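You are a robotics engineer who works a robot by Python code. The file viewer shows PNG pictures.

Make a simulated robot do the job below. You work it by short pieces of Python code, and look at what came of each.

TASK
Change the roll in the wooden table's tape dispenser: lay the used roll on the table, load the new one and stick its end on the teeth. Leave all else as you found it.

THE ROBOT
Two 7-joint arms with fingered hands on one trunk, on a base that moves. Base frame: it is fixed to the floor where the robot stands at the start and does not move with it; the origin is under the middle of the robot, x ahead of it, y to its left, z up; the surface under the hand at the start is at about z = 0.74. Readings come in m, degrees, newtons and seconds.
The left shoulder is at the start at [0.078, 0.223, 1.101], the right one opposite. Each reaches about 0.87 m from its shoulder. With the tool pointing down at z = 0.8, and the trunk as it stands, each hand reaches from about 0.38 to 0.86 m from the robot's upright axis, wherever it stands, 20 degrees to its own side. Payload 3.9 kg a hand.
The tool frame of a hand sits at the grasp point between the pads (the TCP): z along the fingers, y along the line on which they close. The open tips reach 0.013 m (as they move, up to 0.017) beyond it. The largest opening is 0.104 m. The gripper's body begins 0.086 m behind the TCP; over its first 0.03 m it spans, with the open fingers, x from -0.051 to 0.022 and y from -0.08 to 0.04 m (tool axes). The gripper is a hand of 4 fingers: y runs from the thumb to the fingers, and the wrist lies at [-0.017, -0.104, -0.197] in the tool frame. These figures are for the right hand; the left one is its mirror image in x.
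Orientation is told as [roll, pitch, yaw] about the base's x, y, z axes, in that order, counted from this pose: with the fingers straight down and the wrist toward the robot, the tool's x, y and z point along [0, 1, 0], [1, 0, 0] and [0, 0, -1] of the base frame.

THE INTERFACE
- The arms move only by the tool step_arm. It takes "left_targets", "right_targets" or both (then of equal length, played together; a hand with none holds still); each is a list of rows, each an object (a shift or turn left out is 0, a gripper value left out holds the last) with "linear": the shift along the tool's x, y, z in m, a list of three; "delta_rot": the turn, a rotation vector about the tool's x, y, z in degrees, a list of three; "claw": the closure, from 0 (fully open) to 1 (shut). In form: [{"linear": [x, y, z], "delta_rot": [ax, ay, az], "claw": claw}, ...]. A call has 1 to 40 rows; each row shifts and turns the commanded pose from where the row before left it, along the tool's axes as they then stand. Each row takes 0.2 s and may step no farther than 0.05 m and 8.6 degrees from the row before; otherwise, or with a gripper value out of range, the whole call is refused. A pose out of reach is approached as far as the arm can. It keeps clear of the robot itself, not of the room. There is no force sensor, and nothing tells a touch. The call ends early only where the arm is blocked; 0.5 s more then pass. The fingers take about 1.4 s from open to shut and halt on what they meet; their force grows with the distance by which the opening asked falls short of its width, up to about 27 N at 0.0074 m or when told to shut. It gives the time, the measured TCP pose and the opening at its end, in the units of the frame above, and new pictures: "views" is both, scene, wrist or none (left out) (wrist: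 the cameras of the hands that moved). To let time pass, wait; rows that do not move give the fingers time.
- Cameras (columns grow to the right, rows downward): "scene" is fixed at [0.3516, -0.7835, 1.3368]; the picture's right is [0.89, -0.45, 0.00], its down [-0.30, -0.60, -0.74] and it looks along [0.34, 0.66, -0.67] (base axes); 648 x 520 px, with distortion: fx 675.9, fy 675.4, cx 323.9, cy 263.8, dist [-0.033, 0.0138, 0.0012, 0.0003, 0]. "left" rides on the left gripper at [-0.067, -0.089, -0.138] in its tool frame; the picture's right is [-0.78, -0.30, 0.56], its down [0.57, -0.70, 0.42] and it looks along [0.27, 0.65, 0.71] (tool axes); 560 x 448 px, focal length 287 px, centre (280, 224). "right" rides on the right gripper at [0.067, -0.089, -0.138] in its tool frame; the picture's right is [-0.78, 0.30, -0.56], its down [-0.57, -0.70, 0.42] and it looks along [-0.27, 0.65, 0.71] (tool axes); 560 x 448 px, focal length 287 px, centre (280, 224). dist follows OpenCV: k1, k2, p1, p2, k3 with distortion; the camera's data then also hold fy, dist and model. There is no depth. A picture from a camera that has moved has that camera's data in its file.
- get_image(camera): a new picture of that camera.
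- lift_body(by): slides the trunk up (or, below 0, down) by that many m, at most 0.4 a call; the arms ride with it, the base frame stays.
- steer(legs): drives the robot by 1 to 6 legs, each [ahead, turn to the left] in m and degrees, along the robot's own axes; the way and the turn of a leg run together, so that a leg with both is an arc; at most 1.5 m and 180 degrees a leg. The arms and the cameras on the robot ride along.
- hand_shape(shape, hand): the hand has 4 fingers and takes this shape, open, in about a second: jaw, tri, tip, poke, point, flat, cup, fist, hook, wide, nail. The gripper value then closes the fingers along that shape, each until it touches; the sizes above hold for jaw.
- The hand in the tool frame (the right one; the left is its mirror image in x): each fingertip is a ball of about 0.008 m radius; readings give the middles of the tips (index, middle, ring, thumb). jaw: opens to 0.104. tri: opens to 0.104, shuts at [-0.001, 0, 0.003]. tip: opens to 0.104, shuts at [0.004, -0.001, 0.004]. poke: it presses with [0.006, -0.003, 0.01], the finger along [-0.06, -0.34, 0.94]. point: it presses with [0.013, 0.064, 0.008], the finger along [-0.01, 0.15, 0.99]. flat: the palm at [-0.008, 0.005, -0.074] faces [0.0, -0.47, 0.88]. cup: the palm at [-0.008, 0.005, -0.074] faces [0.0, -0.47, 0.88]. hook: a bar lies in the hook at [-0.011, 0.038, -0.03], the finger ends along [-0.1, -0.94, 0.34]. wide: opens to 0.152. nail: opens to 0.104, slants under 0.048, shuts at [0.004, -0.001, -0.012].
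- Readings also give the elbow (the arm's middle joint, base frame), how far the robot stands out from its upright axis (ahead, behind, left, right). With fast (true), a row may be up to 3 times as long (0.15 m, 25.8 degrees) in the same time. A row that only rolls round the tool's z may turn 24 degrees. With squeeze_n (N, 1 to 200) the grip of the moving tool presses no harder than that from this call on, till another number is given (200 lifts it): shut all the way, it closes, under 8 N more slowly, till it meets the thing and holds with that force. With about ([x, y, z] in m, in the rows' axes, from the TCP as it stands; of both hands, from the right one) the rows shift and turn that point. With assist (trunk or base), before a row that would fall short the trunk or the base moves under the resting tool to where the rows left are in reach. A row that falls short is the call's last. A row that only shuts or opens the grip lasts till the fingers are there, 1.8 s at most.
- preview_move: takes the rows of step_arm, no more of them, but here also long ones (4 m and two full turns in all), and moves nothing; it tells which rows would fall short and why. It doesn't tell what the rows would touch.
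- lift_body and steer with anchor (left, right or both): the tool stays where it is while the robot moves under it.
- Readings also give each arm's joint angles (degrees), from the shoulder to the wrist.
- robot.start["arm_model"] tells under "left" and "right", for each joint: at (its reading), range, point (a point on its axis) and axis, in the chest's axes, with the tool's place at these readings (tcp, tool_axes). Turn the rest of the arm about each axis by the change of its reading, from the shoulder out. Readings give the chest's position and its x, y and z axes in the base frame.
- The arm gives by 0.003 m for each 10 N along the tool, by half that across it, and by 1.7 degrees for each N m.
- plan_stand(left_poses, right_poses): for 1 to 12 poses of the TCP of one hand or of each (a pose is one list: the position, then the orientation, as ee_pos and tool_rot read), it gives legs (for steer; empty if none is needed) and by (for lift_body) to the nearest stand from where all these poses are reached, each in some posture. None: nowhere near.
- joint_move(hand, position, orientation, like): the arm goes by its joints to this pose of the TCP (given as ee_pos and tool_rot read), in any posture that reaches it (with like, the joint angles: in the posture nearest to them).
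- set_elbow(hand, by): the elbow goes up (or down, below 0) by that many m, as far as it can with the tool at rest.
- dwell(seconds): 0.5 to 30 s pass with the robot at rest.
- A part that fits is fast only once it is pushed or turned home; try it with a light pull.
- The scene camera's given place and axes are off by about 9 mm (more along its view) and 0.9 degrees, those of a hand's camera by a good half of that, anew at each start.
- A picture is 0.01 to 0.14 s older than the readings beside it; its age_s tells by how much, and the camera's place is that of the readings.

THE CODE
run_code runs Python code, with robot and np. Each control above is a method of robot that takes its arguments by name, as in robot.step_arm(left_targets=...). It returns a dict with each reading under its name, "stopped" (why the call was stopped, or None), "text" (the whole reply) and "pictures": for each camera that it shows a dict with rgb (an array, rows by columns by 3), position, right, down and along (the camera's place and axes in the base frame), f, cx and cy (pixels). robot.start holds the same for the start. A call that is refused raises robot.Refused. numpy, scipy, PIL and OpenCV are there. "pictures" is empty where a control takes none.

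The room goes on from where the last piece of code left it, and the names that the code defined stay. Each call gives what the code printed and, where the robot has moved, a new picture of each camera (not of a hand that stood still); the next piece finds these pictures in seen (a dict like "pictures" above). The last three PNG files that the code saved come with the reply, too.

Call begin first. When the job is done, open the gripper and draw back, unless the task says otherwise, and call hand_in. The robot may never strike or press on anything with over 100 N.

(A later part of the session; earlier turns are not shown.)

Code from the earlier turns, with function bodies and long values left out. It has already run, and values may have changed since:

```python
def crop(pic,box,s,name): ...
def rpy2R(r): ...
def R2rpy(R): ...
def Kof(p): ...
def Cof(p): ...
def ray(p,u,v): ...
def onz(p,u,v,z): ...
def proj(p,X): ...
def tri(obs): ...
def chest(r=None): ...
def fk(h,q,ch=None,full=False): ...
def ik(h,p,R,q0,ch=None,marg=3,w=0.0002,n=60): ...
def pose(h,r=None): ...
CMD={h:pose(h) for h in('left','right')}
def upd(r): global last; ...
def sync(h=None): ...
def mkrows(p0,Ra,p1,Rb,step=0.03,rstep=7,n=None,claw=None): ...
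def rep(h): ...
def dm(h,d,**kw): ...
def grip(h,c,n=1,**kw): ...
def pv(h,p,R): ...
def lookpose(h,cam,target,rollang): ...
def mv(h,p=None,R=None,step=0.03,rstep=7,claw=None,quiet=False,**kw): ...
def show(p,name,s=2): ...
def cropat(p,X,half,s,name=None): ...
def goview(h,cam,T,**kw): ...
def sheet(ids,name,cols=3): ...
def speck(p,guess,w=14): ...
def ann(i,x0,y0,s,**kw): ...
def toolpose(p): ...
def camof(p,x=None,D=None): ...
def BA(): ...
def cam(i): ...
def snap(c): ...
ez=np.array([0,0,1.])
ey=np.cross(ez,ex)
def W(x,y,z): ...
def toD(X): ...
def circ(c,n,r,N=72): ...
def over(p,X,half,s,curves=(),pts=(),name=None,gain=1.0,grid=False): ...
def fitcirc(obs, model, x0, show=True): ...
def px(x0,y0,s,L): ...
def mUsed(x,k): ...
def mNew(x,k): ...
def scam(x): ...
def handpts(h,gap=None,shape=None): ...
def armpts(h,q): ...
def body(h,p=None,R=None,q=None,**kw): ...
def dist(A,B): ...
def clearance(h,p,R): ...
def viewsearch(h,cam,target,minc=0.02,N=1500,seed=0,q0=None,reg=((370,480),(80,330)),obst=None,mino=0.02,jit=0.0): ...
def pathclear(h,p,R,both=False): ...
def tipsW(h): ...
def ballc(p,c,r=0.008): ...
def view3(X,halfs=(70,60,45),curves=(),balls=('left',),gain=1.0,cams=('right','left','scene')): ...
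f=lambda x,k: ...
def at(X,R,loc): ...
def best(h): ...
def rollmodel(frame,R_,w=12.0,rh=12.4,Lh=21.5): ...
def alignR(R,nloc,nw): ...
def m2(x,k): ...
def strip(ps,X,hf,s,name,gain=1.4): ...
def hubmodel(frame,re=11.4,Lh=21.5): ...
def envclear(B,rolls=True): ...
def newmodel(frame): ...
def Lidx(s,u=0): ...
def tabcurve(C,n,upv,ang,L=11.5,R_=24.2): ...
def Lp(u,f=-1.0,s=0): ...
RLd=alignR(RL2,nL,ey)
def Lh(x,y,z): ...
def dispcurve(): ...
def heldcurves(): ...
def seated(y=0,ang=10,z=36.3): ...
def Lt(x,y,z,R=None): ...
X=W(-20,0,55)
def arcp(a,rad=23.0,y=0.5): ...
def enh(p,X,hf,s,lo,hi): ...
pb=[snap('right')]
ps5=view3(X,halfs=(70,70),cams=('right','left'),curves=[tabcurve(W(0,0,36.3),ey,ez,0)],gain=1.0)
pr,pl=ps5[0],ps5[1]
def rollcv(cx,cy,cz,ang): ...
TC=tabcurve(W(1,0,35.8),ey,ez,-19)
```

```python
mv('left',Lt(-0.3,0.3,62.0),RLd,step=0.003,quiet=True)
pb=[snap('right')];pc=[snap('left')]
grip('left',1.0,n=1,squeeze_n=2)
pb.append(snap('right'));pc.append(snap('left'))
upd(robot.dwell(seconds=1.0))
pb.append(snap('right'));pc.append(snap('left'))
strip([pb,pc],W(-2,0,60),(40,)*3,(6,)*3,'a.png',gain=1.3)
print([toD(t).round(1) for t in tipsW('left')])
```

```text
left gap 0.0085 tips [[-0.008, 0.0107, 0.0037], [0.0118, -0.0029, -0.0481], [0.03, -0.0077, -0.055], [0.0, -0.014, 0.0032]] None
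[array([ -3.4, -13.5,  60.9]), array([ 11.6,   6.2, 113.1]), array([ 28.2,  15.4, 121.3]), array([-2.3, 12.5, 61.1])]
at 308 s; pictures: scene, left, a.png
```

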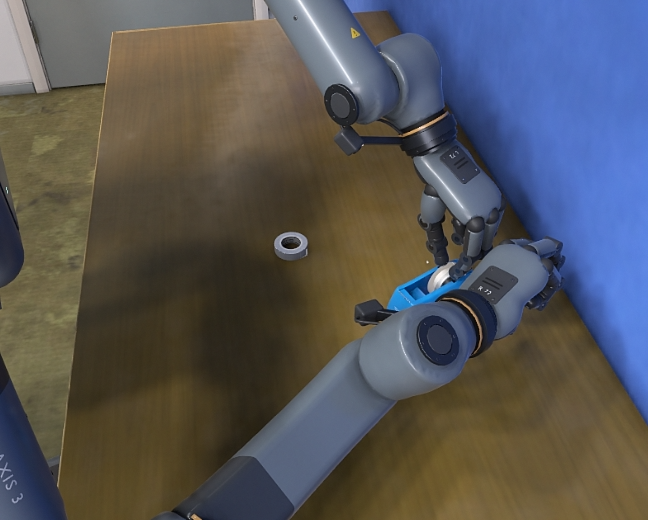

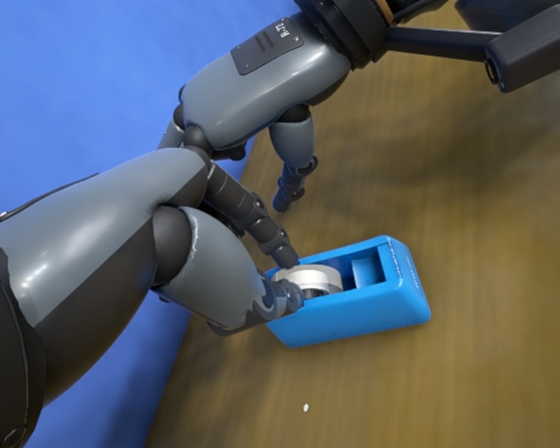

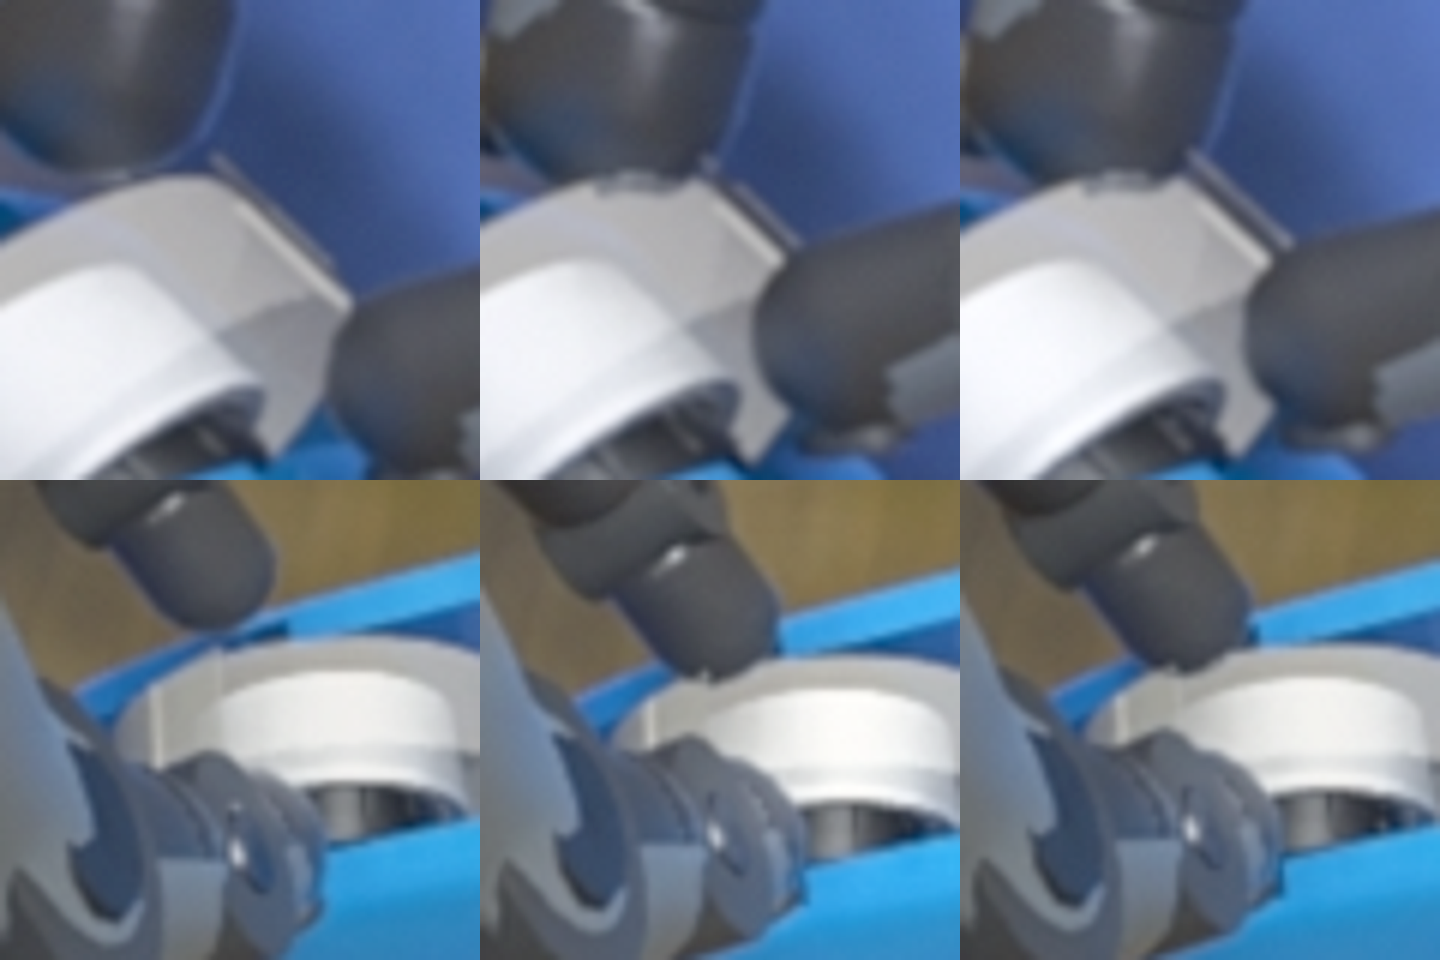

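```python
pb=[];pc=[]
for k in (1,2,3,4):
    mv('left',Lt(-0.3-1.5*k,0.3,62.0+1.5*k),RLd,step=0.003,quiet=True)
    pb.append(snap('right'));pc.append(snap('left'))
    t=tipsW('left');print(k,toD(t[0]).round(1),toD(t[3]).round(1),round(np.linalg.norm(t[0]-t[3])*1e3,1))
strip([pb,pc],W(-2,0,60),(45,)*4,(4,)*4,'a.png',gain=1.3)
```

```text
1 [ -2.9 -12.7  62.8] [-1.8 13.4 63. ] 26.1
2 [ -3.5 -13.5  64.3] [-2.4 12.5 64.5] 26.1
3 [ -5.1 -13.5  65.9] [-4.  12.6 66.1] 26.1
4 [ -7.3 -13.6  68.2] [-6.2 12.5 68.4] 26.1
at 311 s; pictures: scene, left, a.png
```

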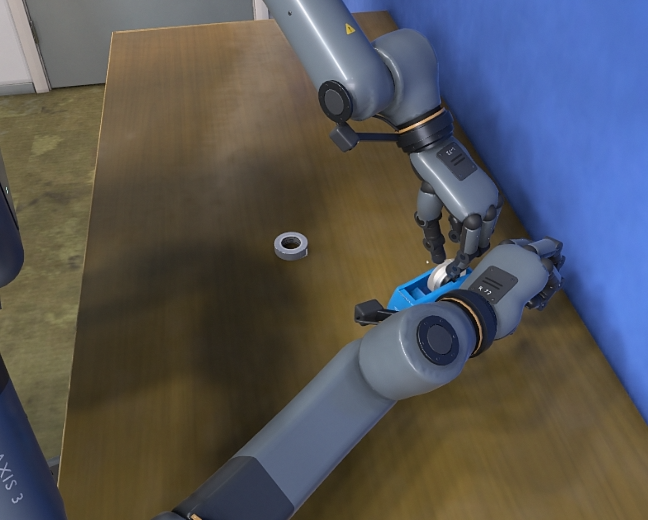

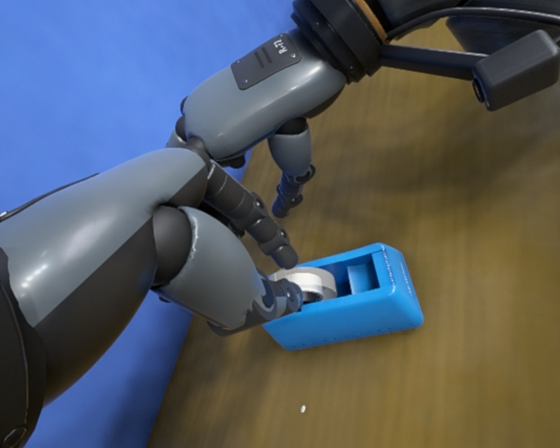

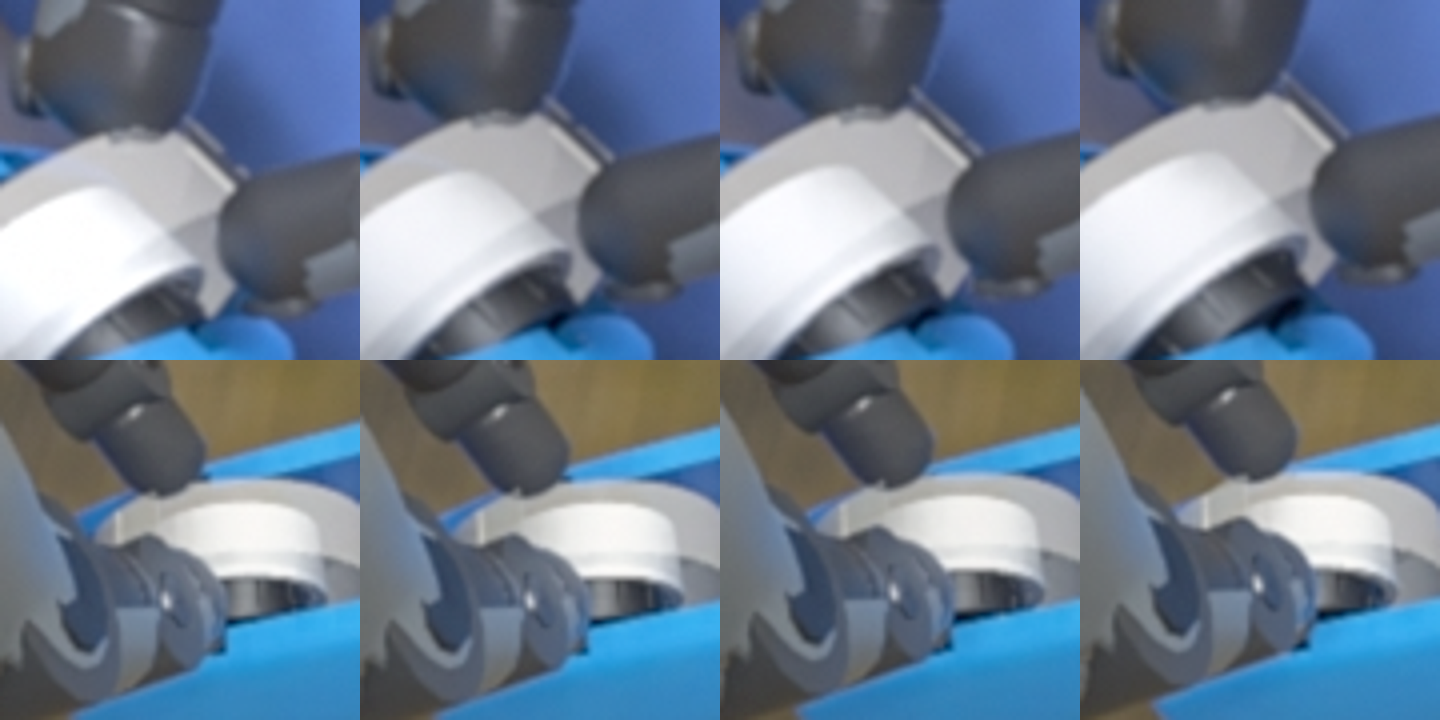

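```python
mv('left',Lt(-3.0,0.3,64.5),RLd,step=0.002,quiet=True)
mv('left',Lt(-0.3,0.3,61.8),RLd,step=0.002,quiet=True)
pb=[snap('right')];pc=[snap('left')]
grip('left',0.85,n=2)
upd(robot.dwell(seconds=1.0))
pb.append(snap('right'));pc.append(snap('left'))
mv('left',Lt(-0.3,0.3,65.0),RLd,step=0.002,quiet=True)
pb.append(snap('right'));pc.append(snap('left'))
strip([pb,pc],W(-2,0,60),(40,)*3,(6,)*3,'a.png',gain=1.3)
```

```text
left gap 0.0159 tips [[-0.008, 0.0155, 0.0045], [0.0111, -0.0033, -0.0457], [0.0299, -0.0069, -0.054], [0.0, -0.0169, 0.0027]] None
at 316 s; pictures: scene, left, a.png
```

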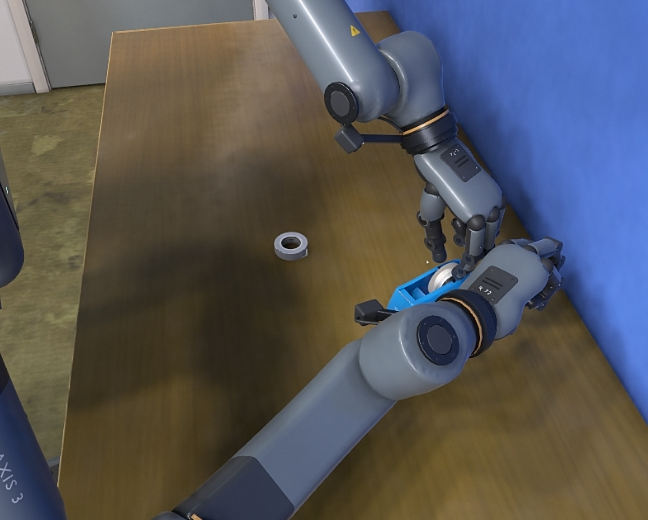

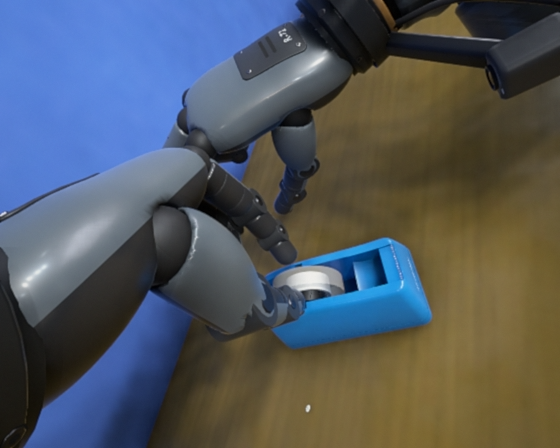

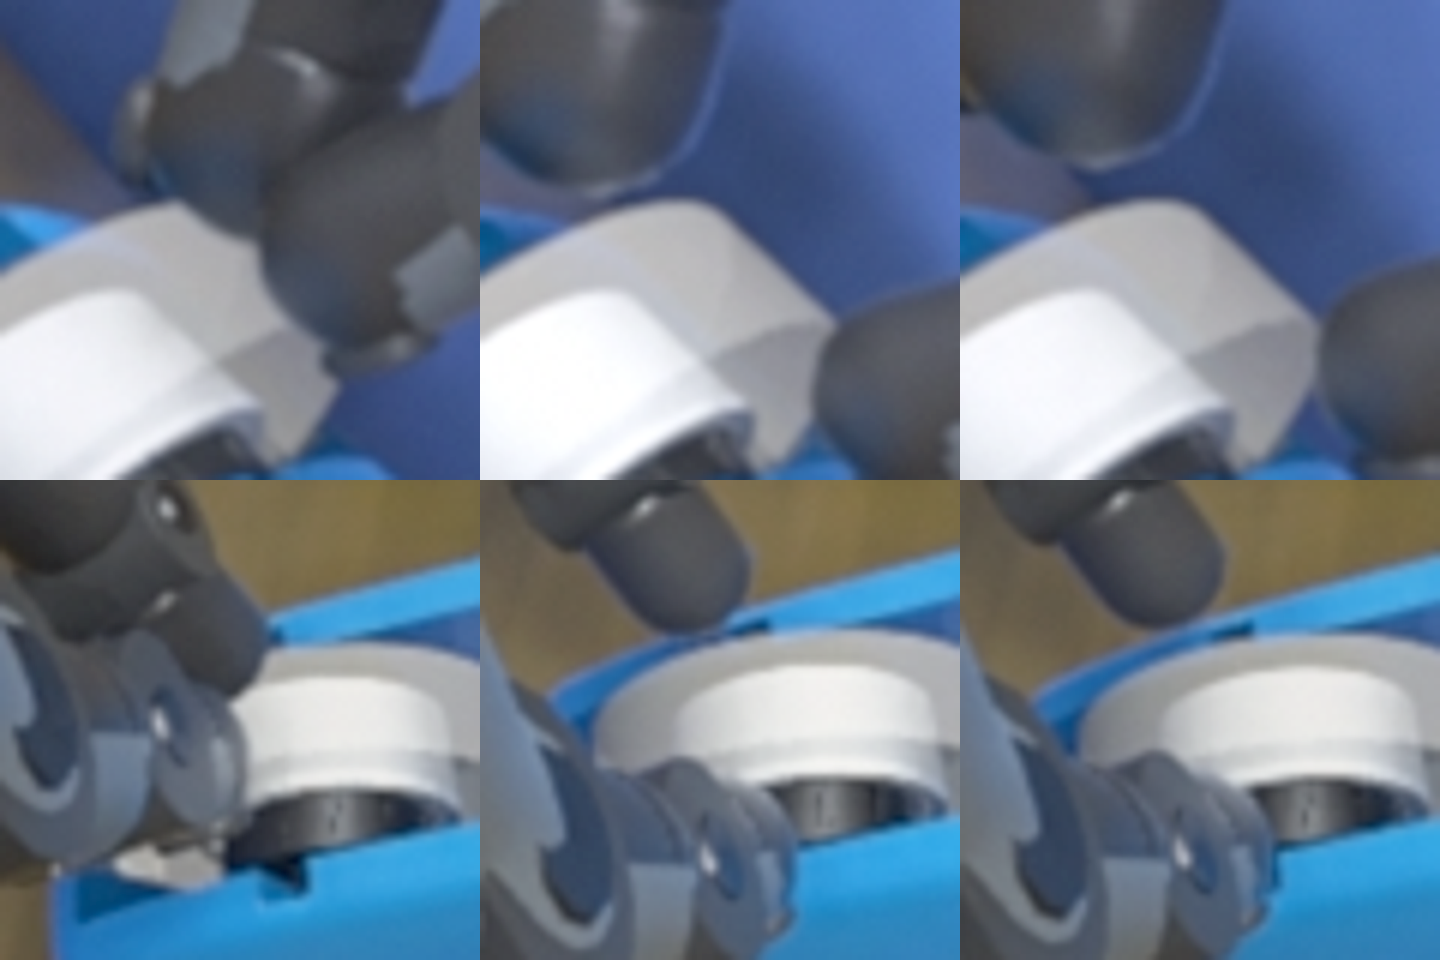

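```python
mv('left',Lt(-0.3,0.3,78.0),RLd,step=0.005,quiet=True)
ps7=view3(W(-5,0,45),halfs=(80,70,50),curves=[dispcurve()]+rollcv(1,0,35.8,0)[:2],gain=1.3,balls=())
```

```text
a.png id 246 box (55, 125, 215, 285) scale 6
b.png id 247 box (249, 221, 389, 361) scale 6
c.png id 248 box (394, 228, 494, 328) scale 9
at 317 s; pictures: scene, left, a.png, b.png, c.png
```

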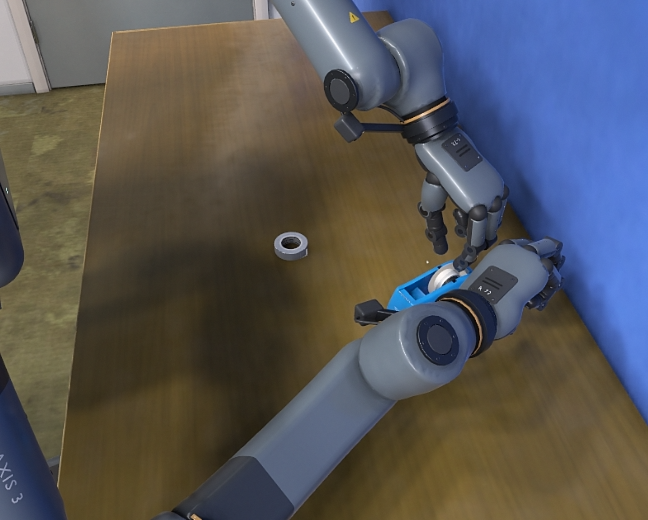

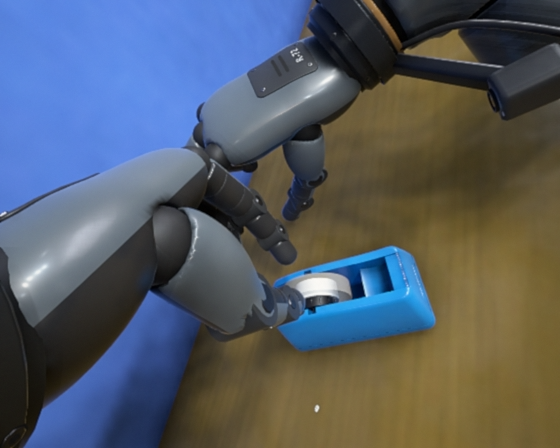

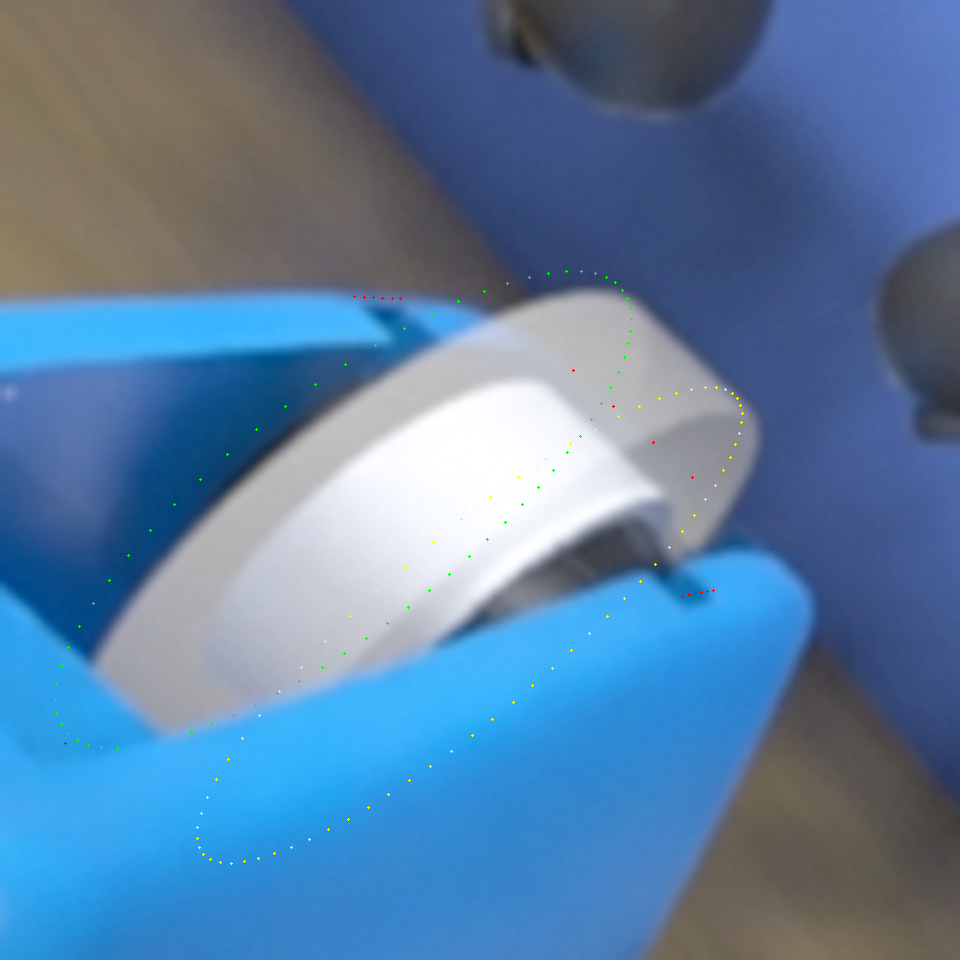

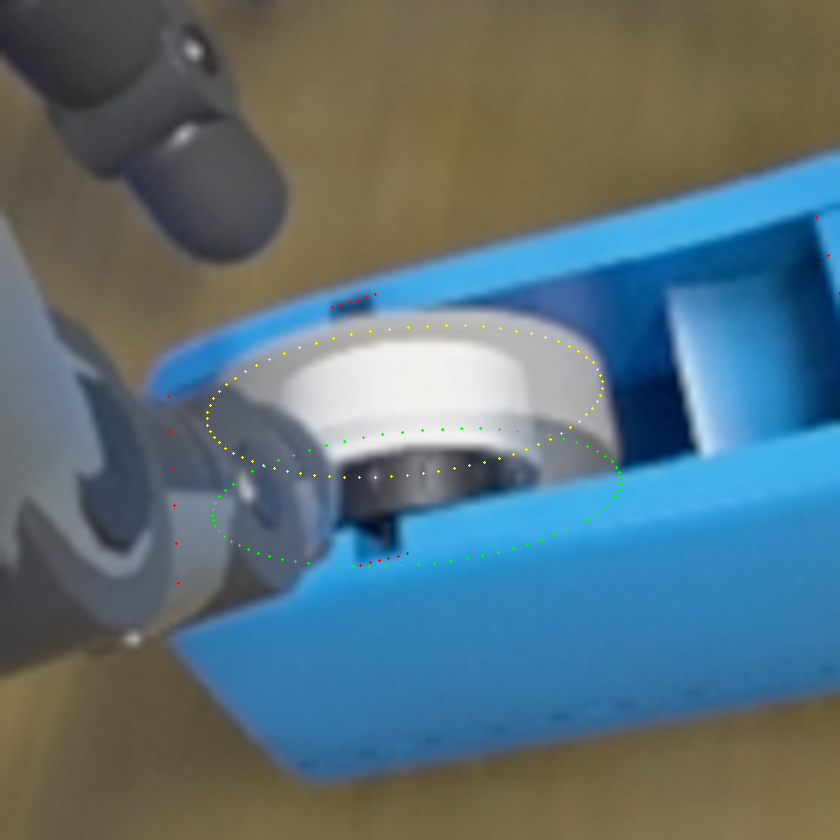

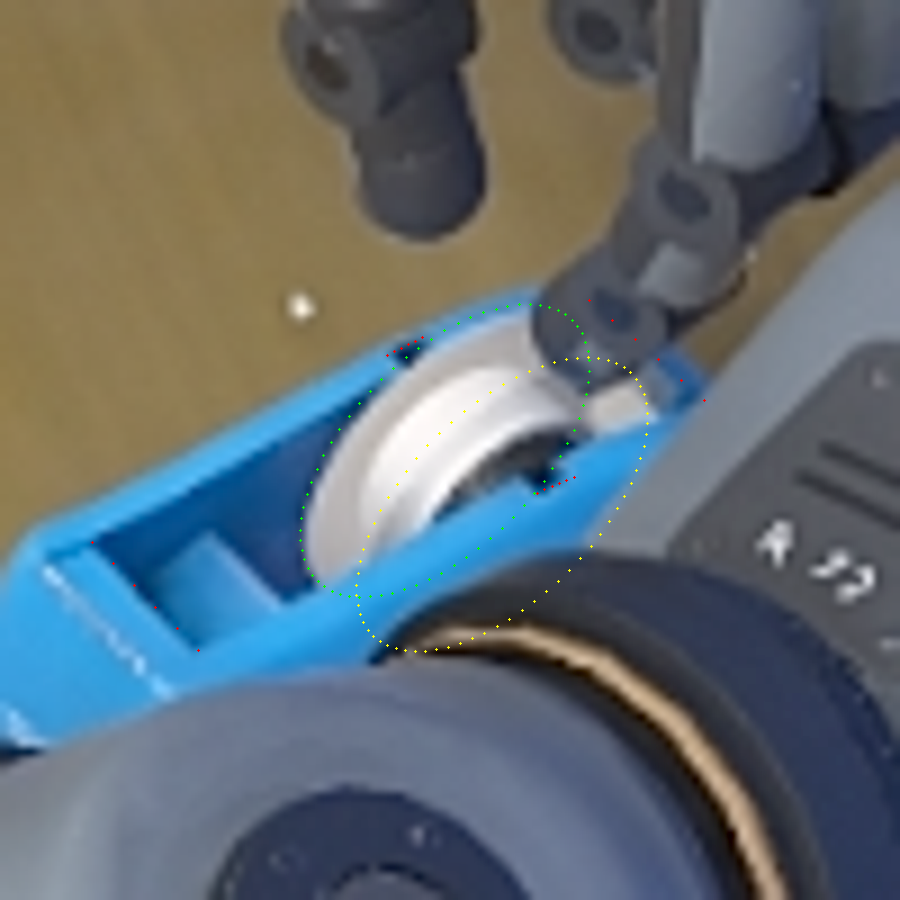

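```python
print(pathclear('left',Lt(30,0,90),RLd,True))
mv('left',Lt(0,0,92),RLd,step=0.01,quiet=True)
mv('left',Lt(30,0,92),RLd,step=0.01,quiet=True)
ps7=view3(W(0,0,40),halfs=(80,60,50),curves=[],gain=1.5,balls=())
print(toD(ps7[1]['position']))
```

```text
(np.float64(0.0087), np.float64(0.0133))
a.png id 249 box (53, 132, 213, 292) scale 6
b.png id 250 box (302, 229, 422, 349) scale 8
c.png id 251 box (396, 229, 496, 329) scale 9
[-54.2  73.8 234. ]
at 318 s; pictures: scene, left, a.png, b.png, c.png
```

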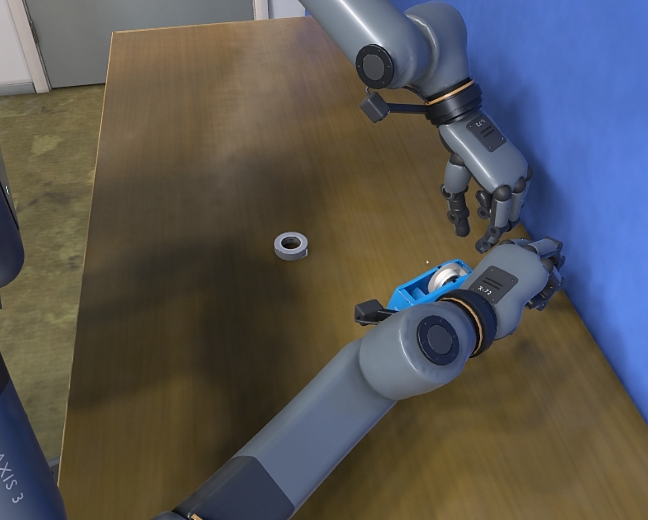

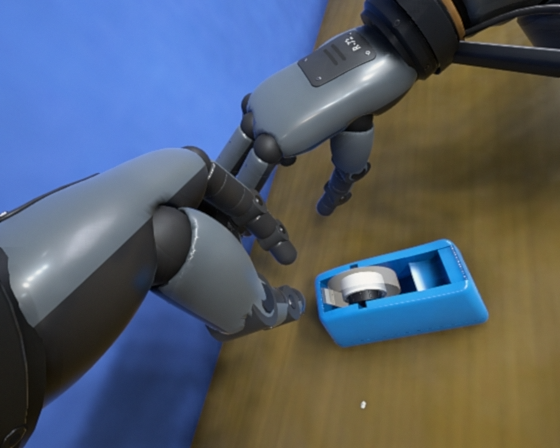

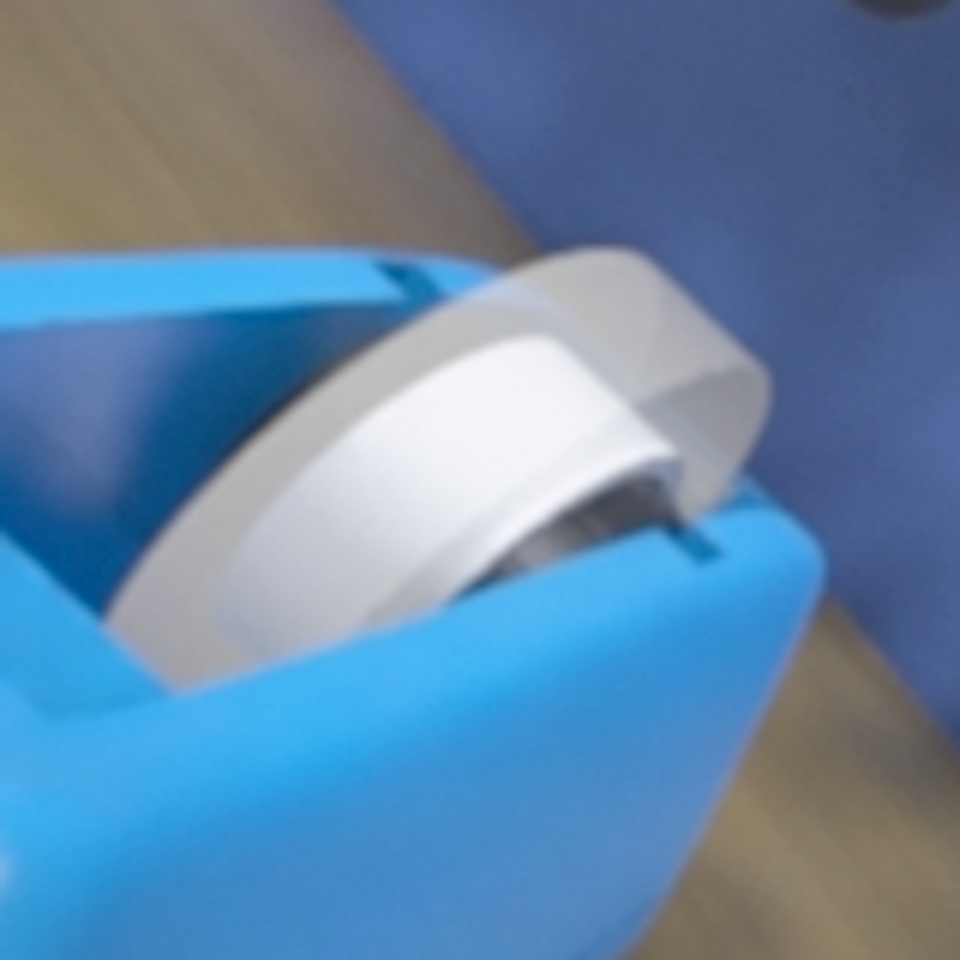

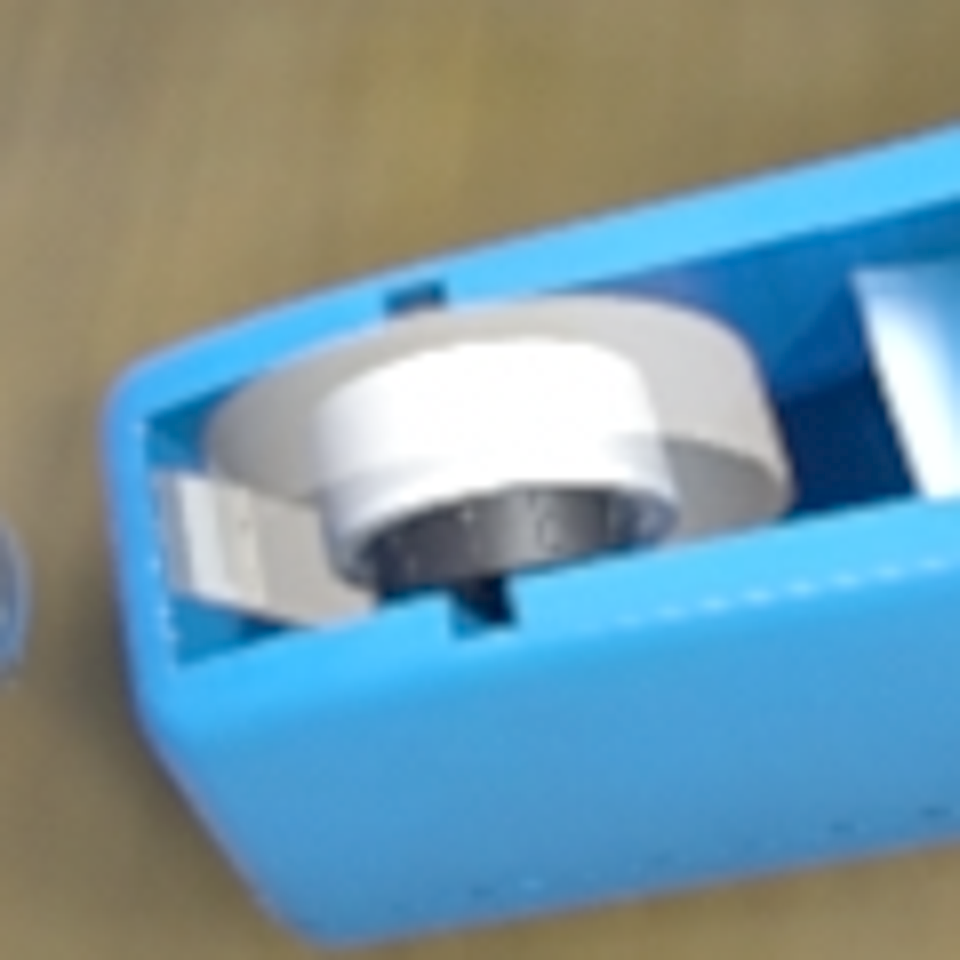

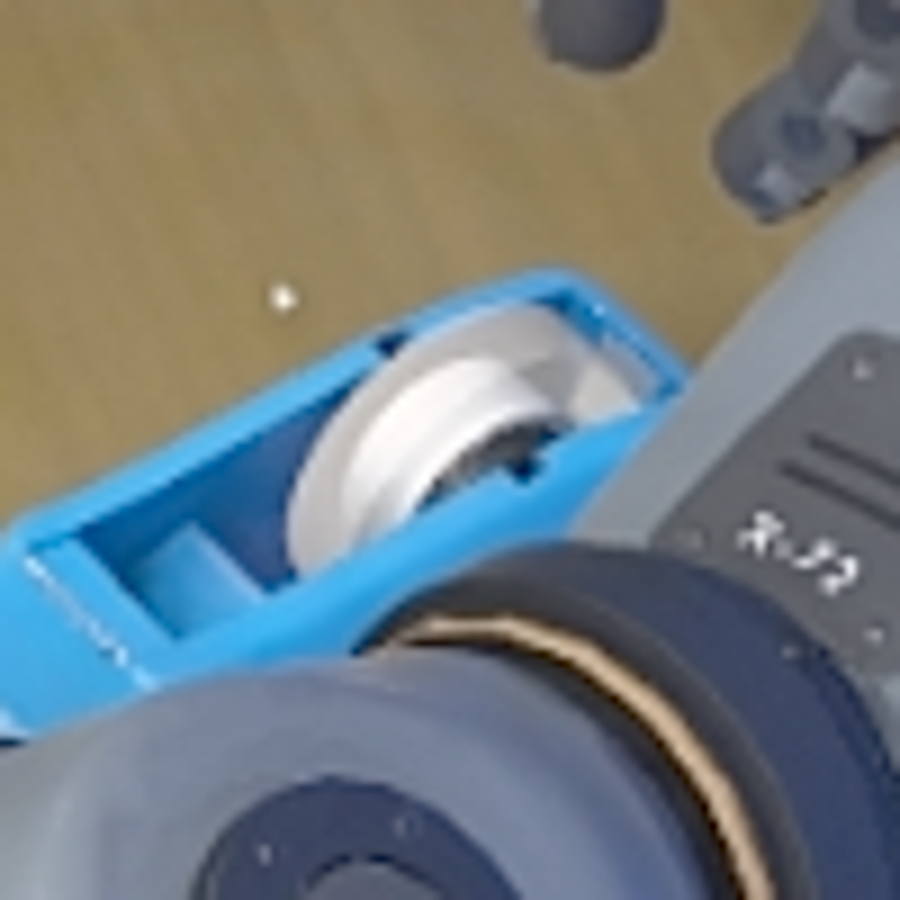

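```python
def turn(a0,a1,y=0.0,rad=22.5):
    grip('left',0.80,n=1)
    mv('left',arcp(a0,rad,y)+[0,0,0.008],RLd,step=0.008,quiet=True)
    mv('left',arcp(a0,rad,y),RLd,step=0.004,quiet=True)
    grip('left',1.0,n=1,squeeze_n=1.5)
    for a in np.linspace(a0,a1,int(abs(a1-a0)/12)+2)[1:]: mv('left',arcp(a,rad,y),RLd,step=0.005,quiet=True)
    grip('left',0.86,n=1);upd(robot.dwell(seconds=0.5));grip('left',0.80,n=1)
mv('left',Lt(9,0,80),RLd,step=0.01,quiet=True)
turn(-21,21)
pb=[snap('right')];pc=[snap('left')]
turn(-21,21)
pb.append(snap('right'));pc.append(snap('left'))
mv('left',Lt(5,0,70),RLd,step=0.006,quiet=True)
pb.append(snap('right'));pc.append(snap('left'))
strip([pb,pc],W(0,0,52),(48,)*3,(5,)*3,'a.png',gain=1.3)
```

```text
left gap 0.0201 tips [[-0.008, 0.0186, 0.0034], [0.0111, -0.0033, -0.0457], [0.0299, -0.0069, -0.054], [0.0011, -0.0191, 0.0033]] None
left gap 0.0139 tips [[-0.0084, 0.0131, 0.0042], [0.0106, -0.0026, -0.0483], [0.0297, -0.0068, -0.0566], [-0.0001, -0.0162, 0.0029]] None
left gap 0.0155 tips [[-0.008, 0.0138, 0.0048], [0.0107, -0.0034, -0.0454], [0.0293, -0.0071, -0.0545], [0.0, -0.0162, 0.0029]] None
left gap 0.0212 tips [[-0.0077, 0.0165, 0.0042], [0.0107, -0.0034, -0.0454], [0.0293, -0.0071, -0.0545], [0.0007, -0.0183, 0.0041]] None
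left gap 0.0213 tips [[-0.0077, 0.0165, 0.0042], [0.0107, -0.0034, -0.0454], [0.0293, -0.0071, -0.0545], [0.0007, -0.0183, 0.0041]] None
left gap 0.0123 tips [[-0.0084, 0.0104, 0.0039], [0.0112, -0.0033, -0.0481], [0.0298, -0.0073, -0.0556], [-0.0007, -0.0167, 0.0031]] None
left gap 0.0135 tips [[-0.009, 0.0139, 0.0048], [0.0116, -0.0027, -0.0472], [0.0303, -0.007, -0.0547], [0.0003, -0.0161, 0.0027]] None
left gap 0.0184 tips [[-0.0074, 0.0164, 0.0055], [0.0116, -0.0027, -0.0472], [0.0298, -0.0073, -0.0539], [0.0005, -0.0197, 0.0026]] None
at 336 s; pictures: scene, left, a.png
```

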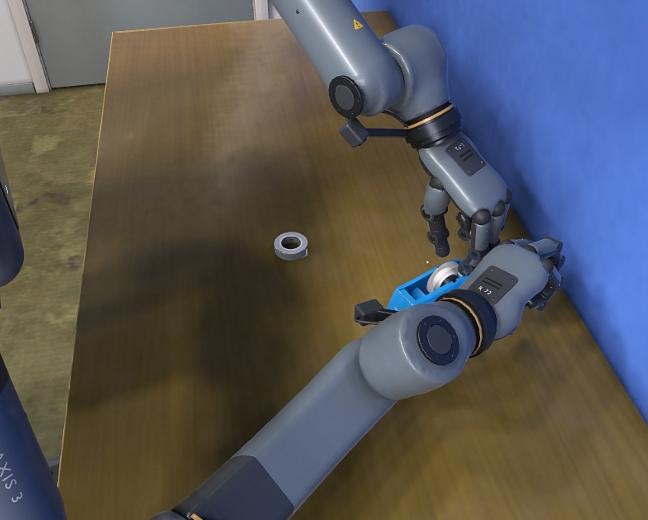

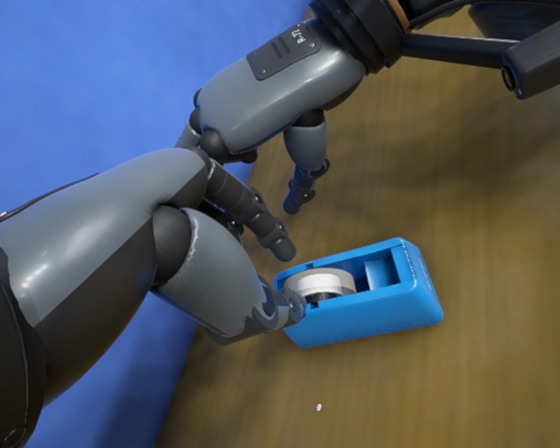

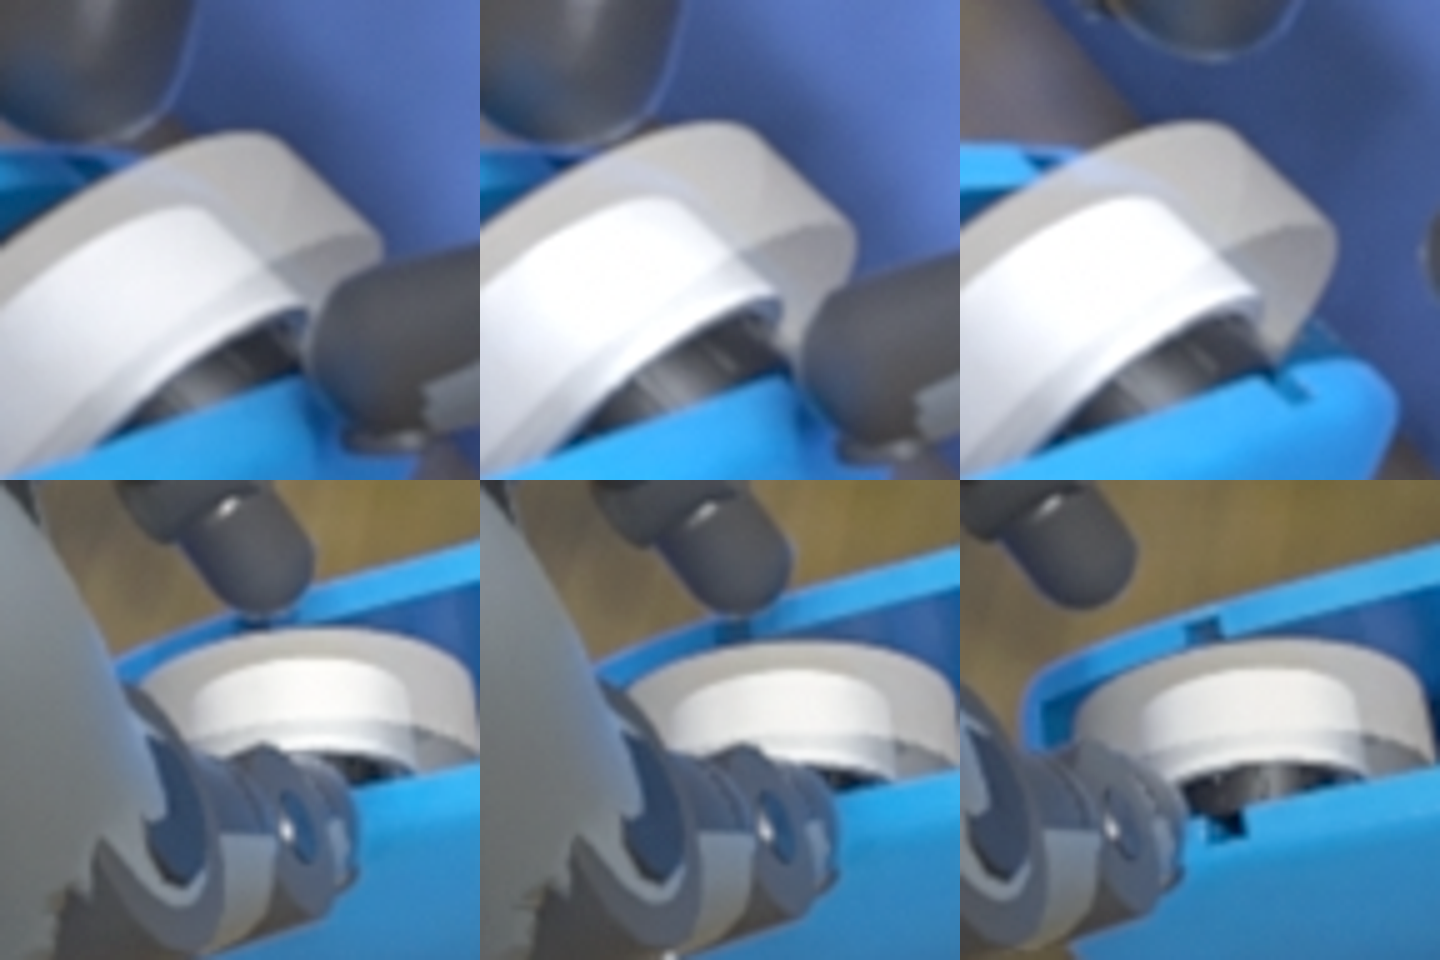

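```python
mv('left',Lt(10,0,92),RLd,step=0.012,quiet=True)
mv('left',Lt(30,0,92),RLd,step=0.01,quiet=True)
ps8=view3(W(10,0,40),halfs=(80,40,40),curves=[],gain=1.5,balls=())
over(ps7[1],W(10,0,40),40,12,[tabcurve(W(1,-1,35.3),ey,ez,-100)],name='a.png',gain=1.5)
```

```text
a.png id 258 box (64, 131, 224, 291) scale 6
b.png id 259 box (311, 254, 391, 334) scale 12
c.png id 260 box (413, 236, 493, 316) scale 12
a.png id 250 box (308, 252, 388, 332) scale 12
at 338 s; pictures: scene, left, b.png, c.png, a.png
```

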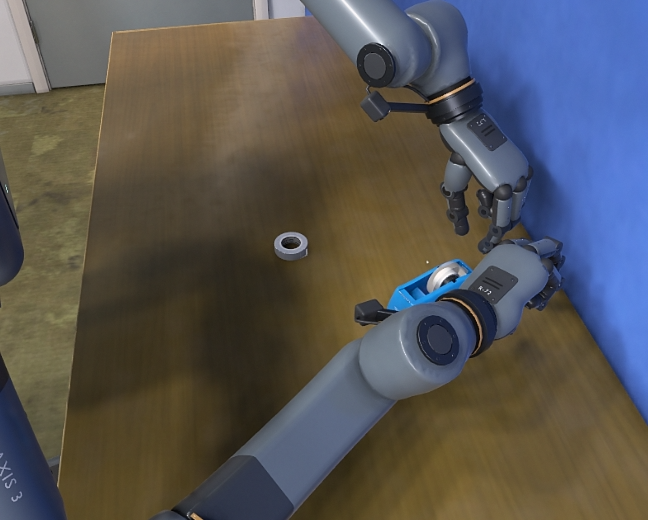

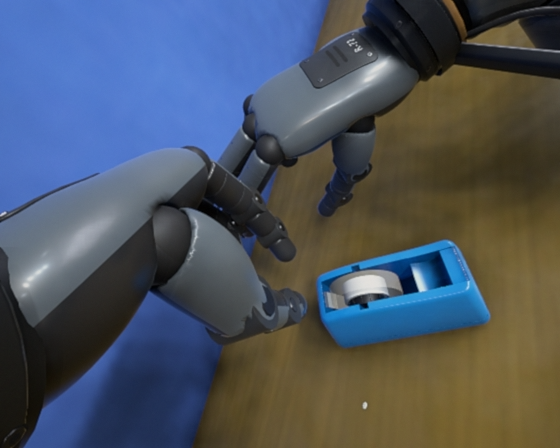

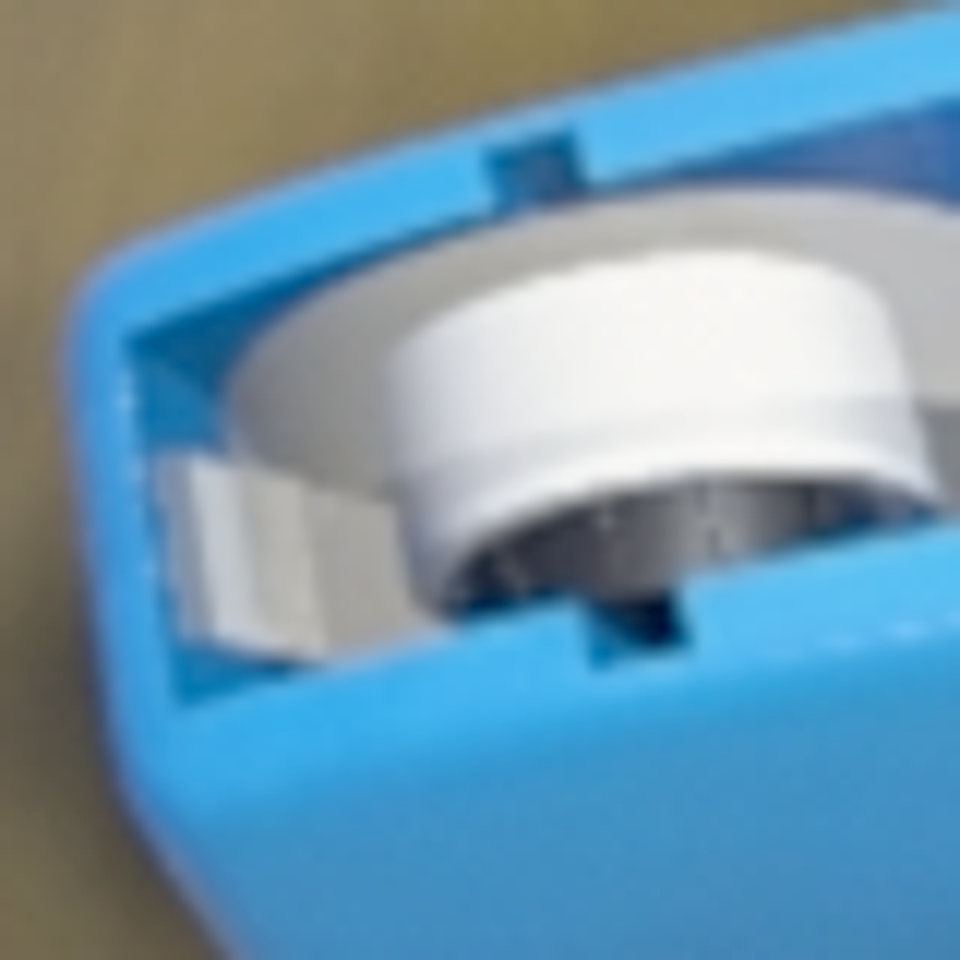

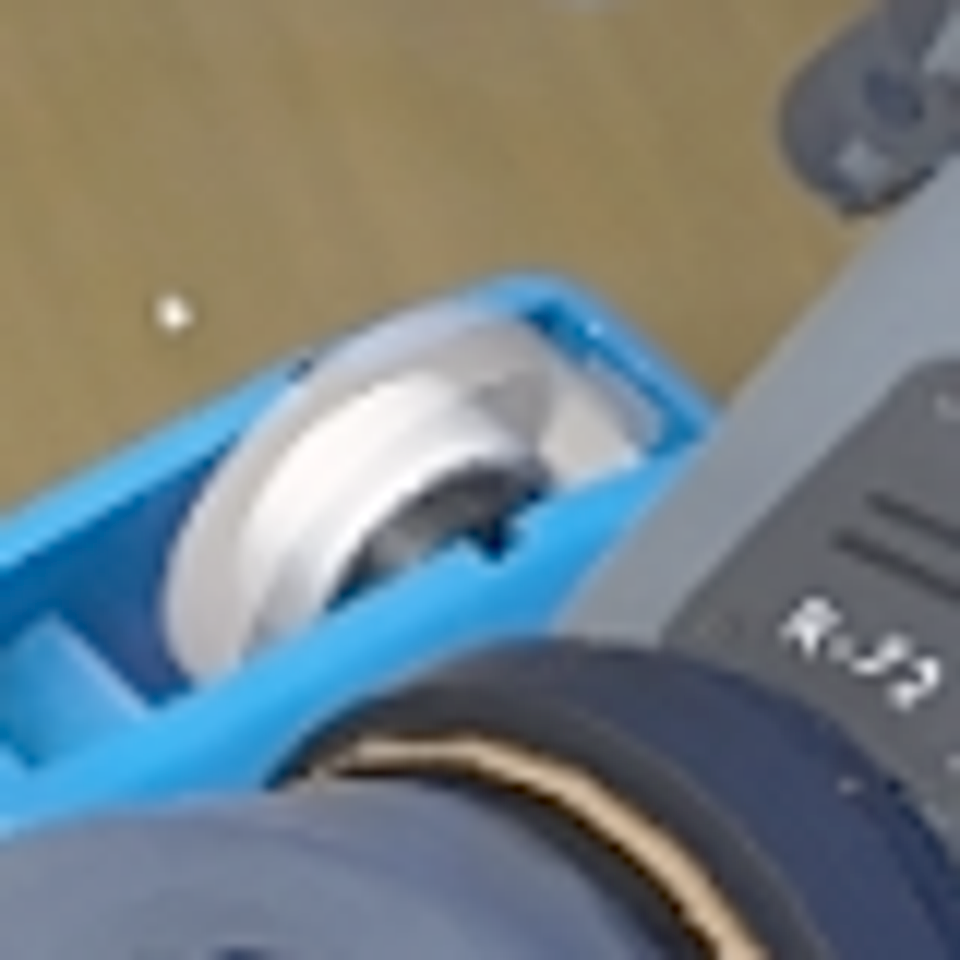

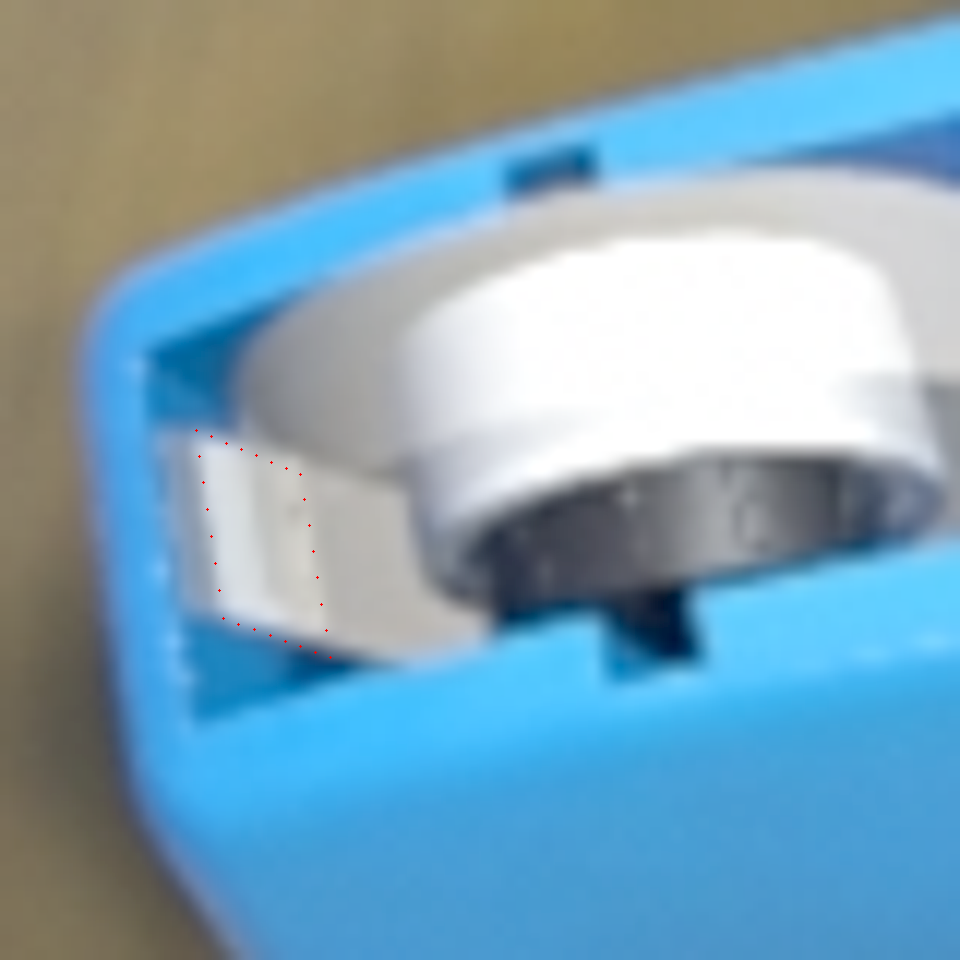

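```python
print(pathclear('right',(0.78,-0.47,0.87),CMD['right'][1],True))
mv('right',(0.78,-0.47,0.87),quiet=True)
print(pathclear('right',(0.70,-0.52,0.92),CMD['right'][1],True))
mv('right',(0.70,-0.52,0.92),quiet=True)
tgt=W(25,0,38)
VV=[]
for c in (W(22,0,120),W(30,15,115),W(10,20,115)):
    VV.append(viewsearch('left',c,tgt,jit=0.008,N=2500,reg=((330,500),(60,380))))
```

```text
(np.float64(0.0219), np.float64(0.0132))
(np.float64(0.0433), np.float64(0.0709))
none 0
view [ 0.7301 -0.4693  0.7876] [  49.   26. -172.] [ 102.   -6. -141.   46.   33.   47.  -16.] [498.  81.] clear 0.022 cam [ 0.7707 -0.3134  0.8626]
view [ 0.8263 -0.451   0.7882] [  62.   41. -125.] [  95.   -2. -119.   58.   49.  -13.  -35.] [441.  78.] clear 0.02 cam [ 0.7371 -0.3107  0.8507]
at 340 s; pictures: scene, right
```

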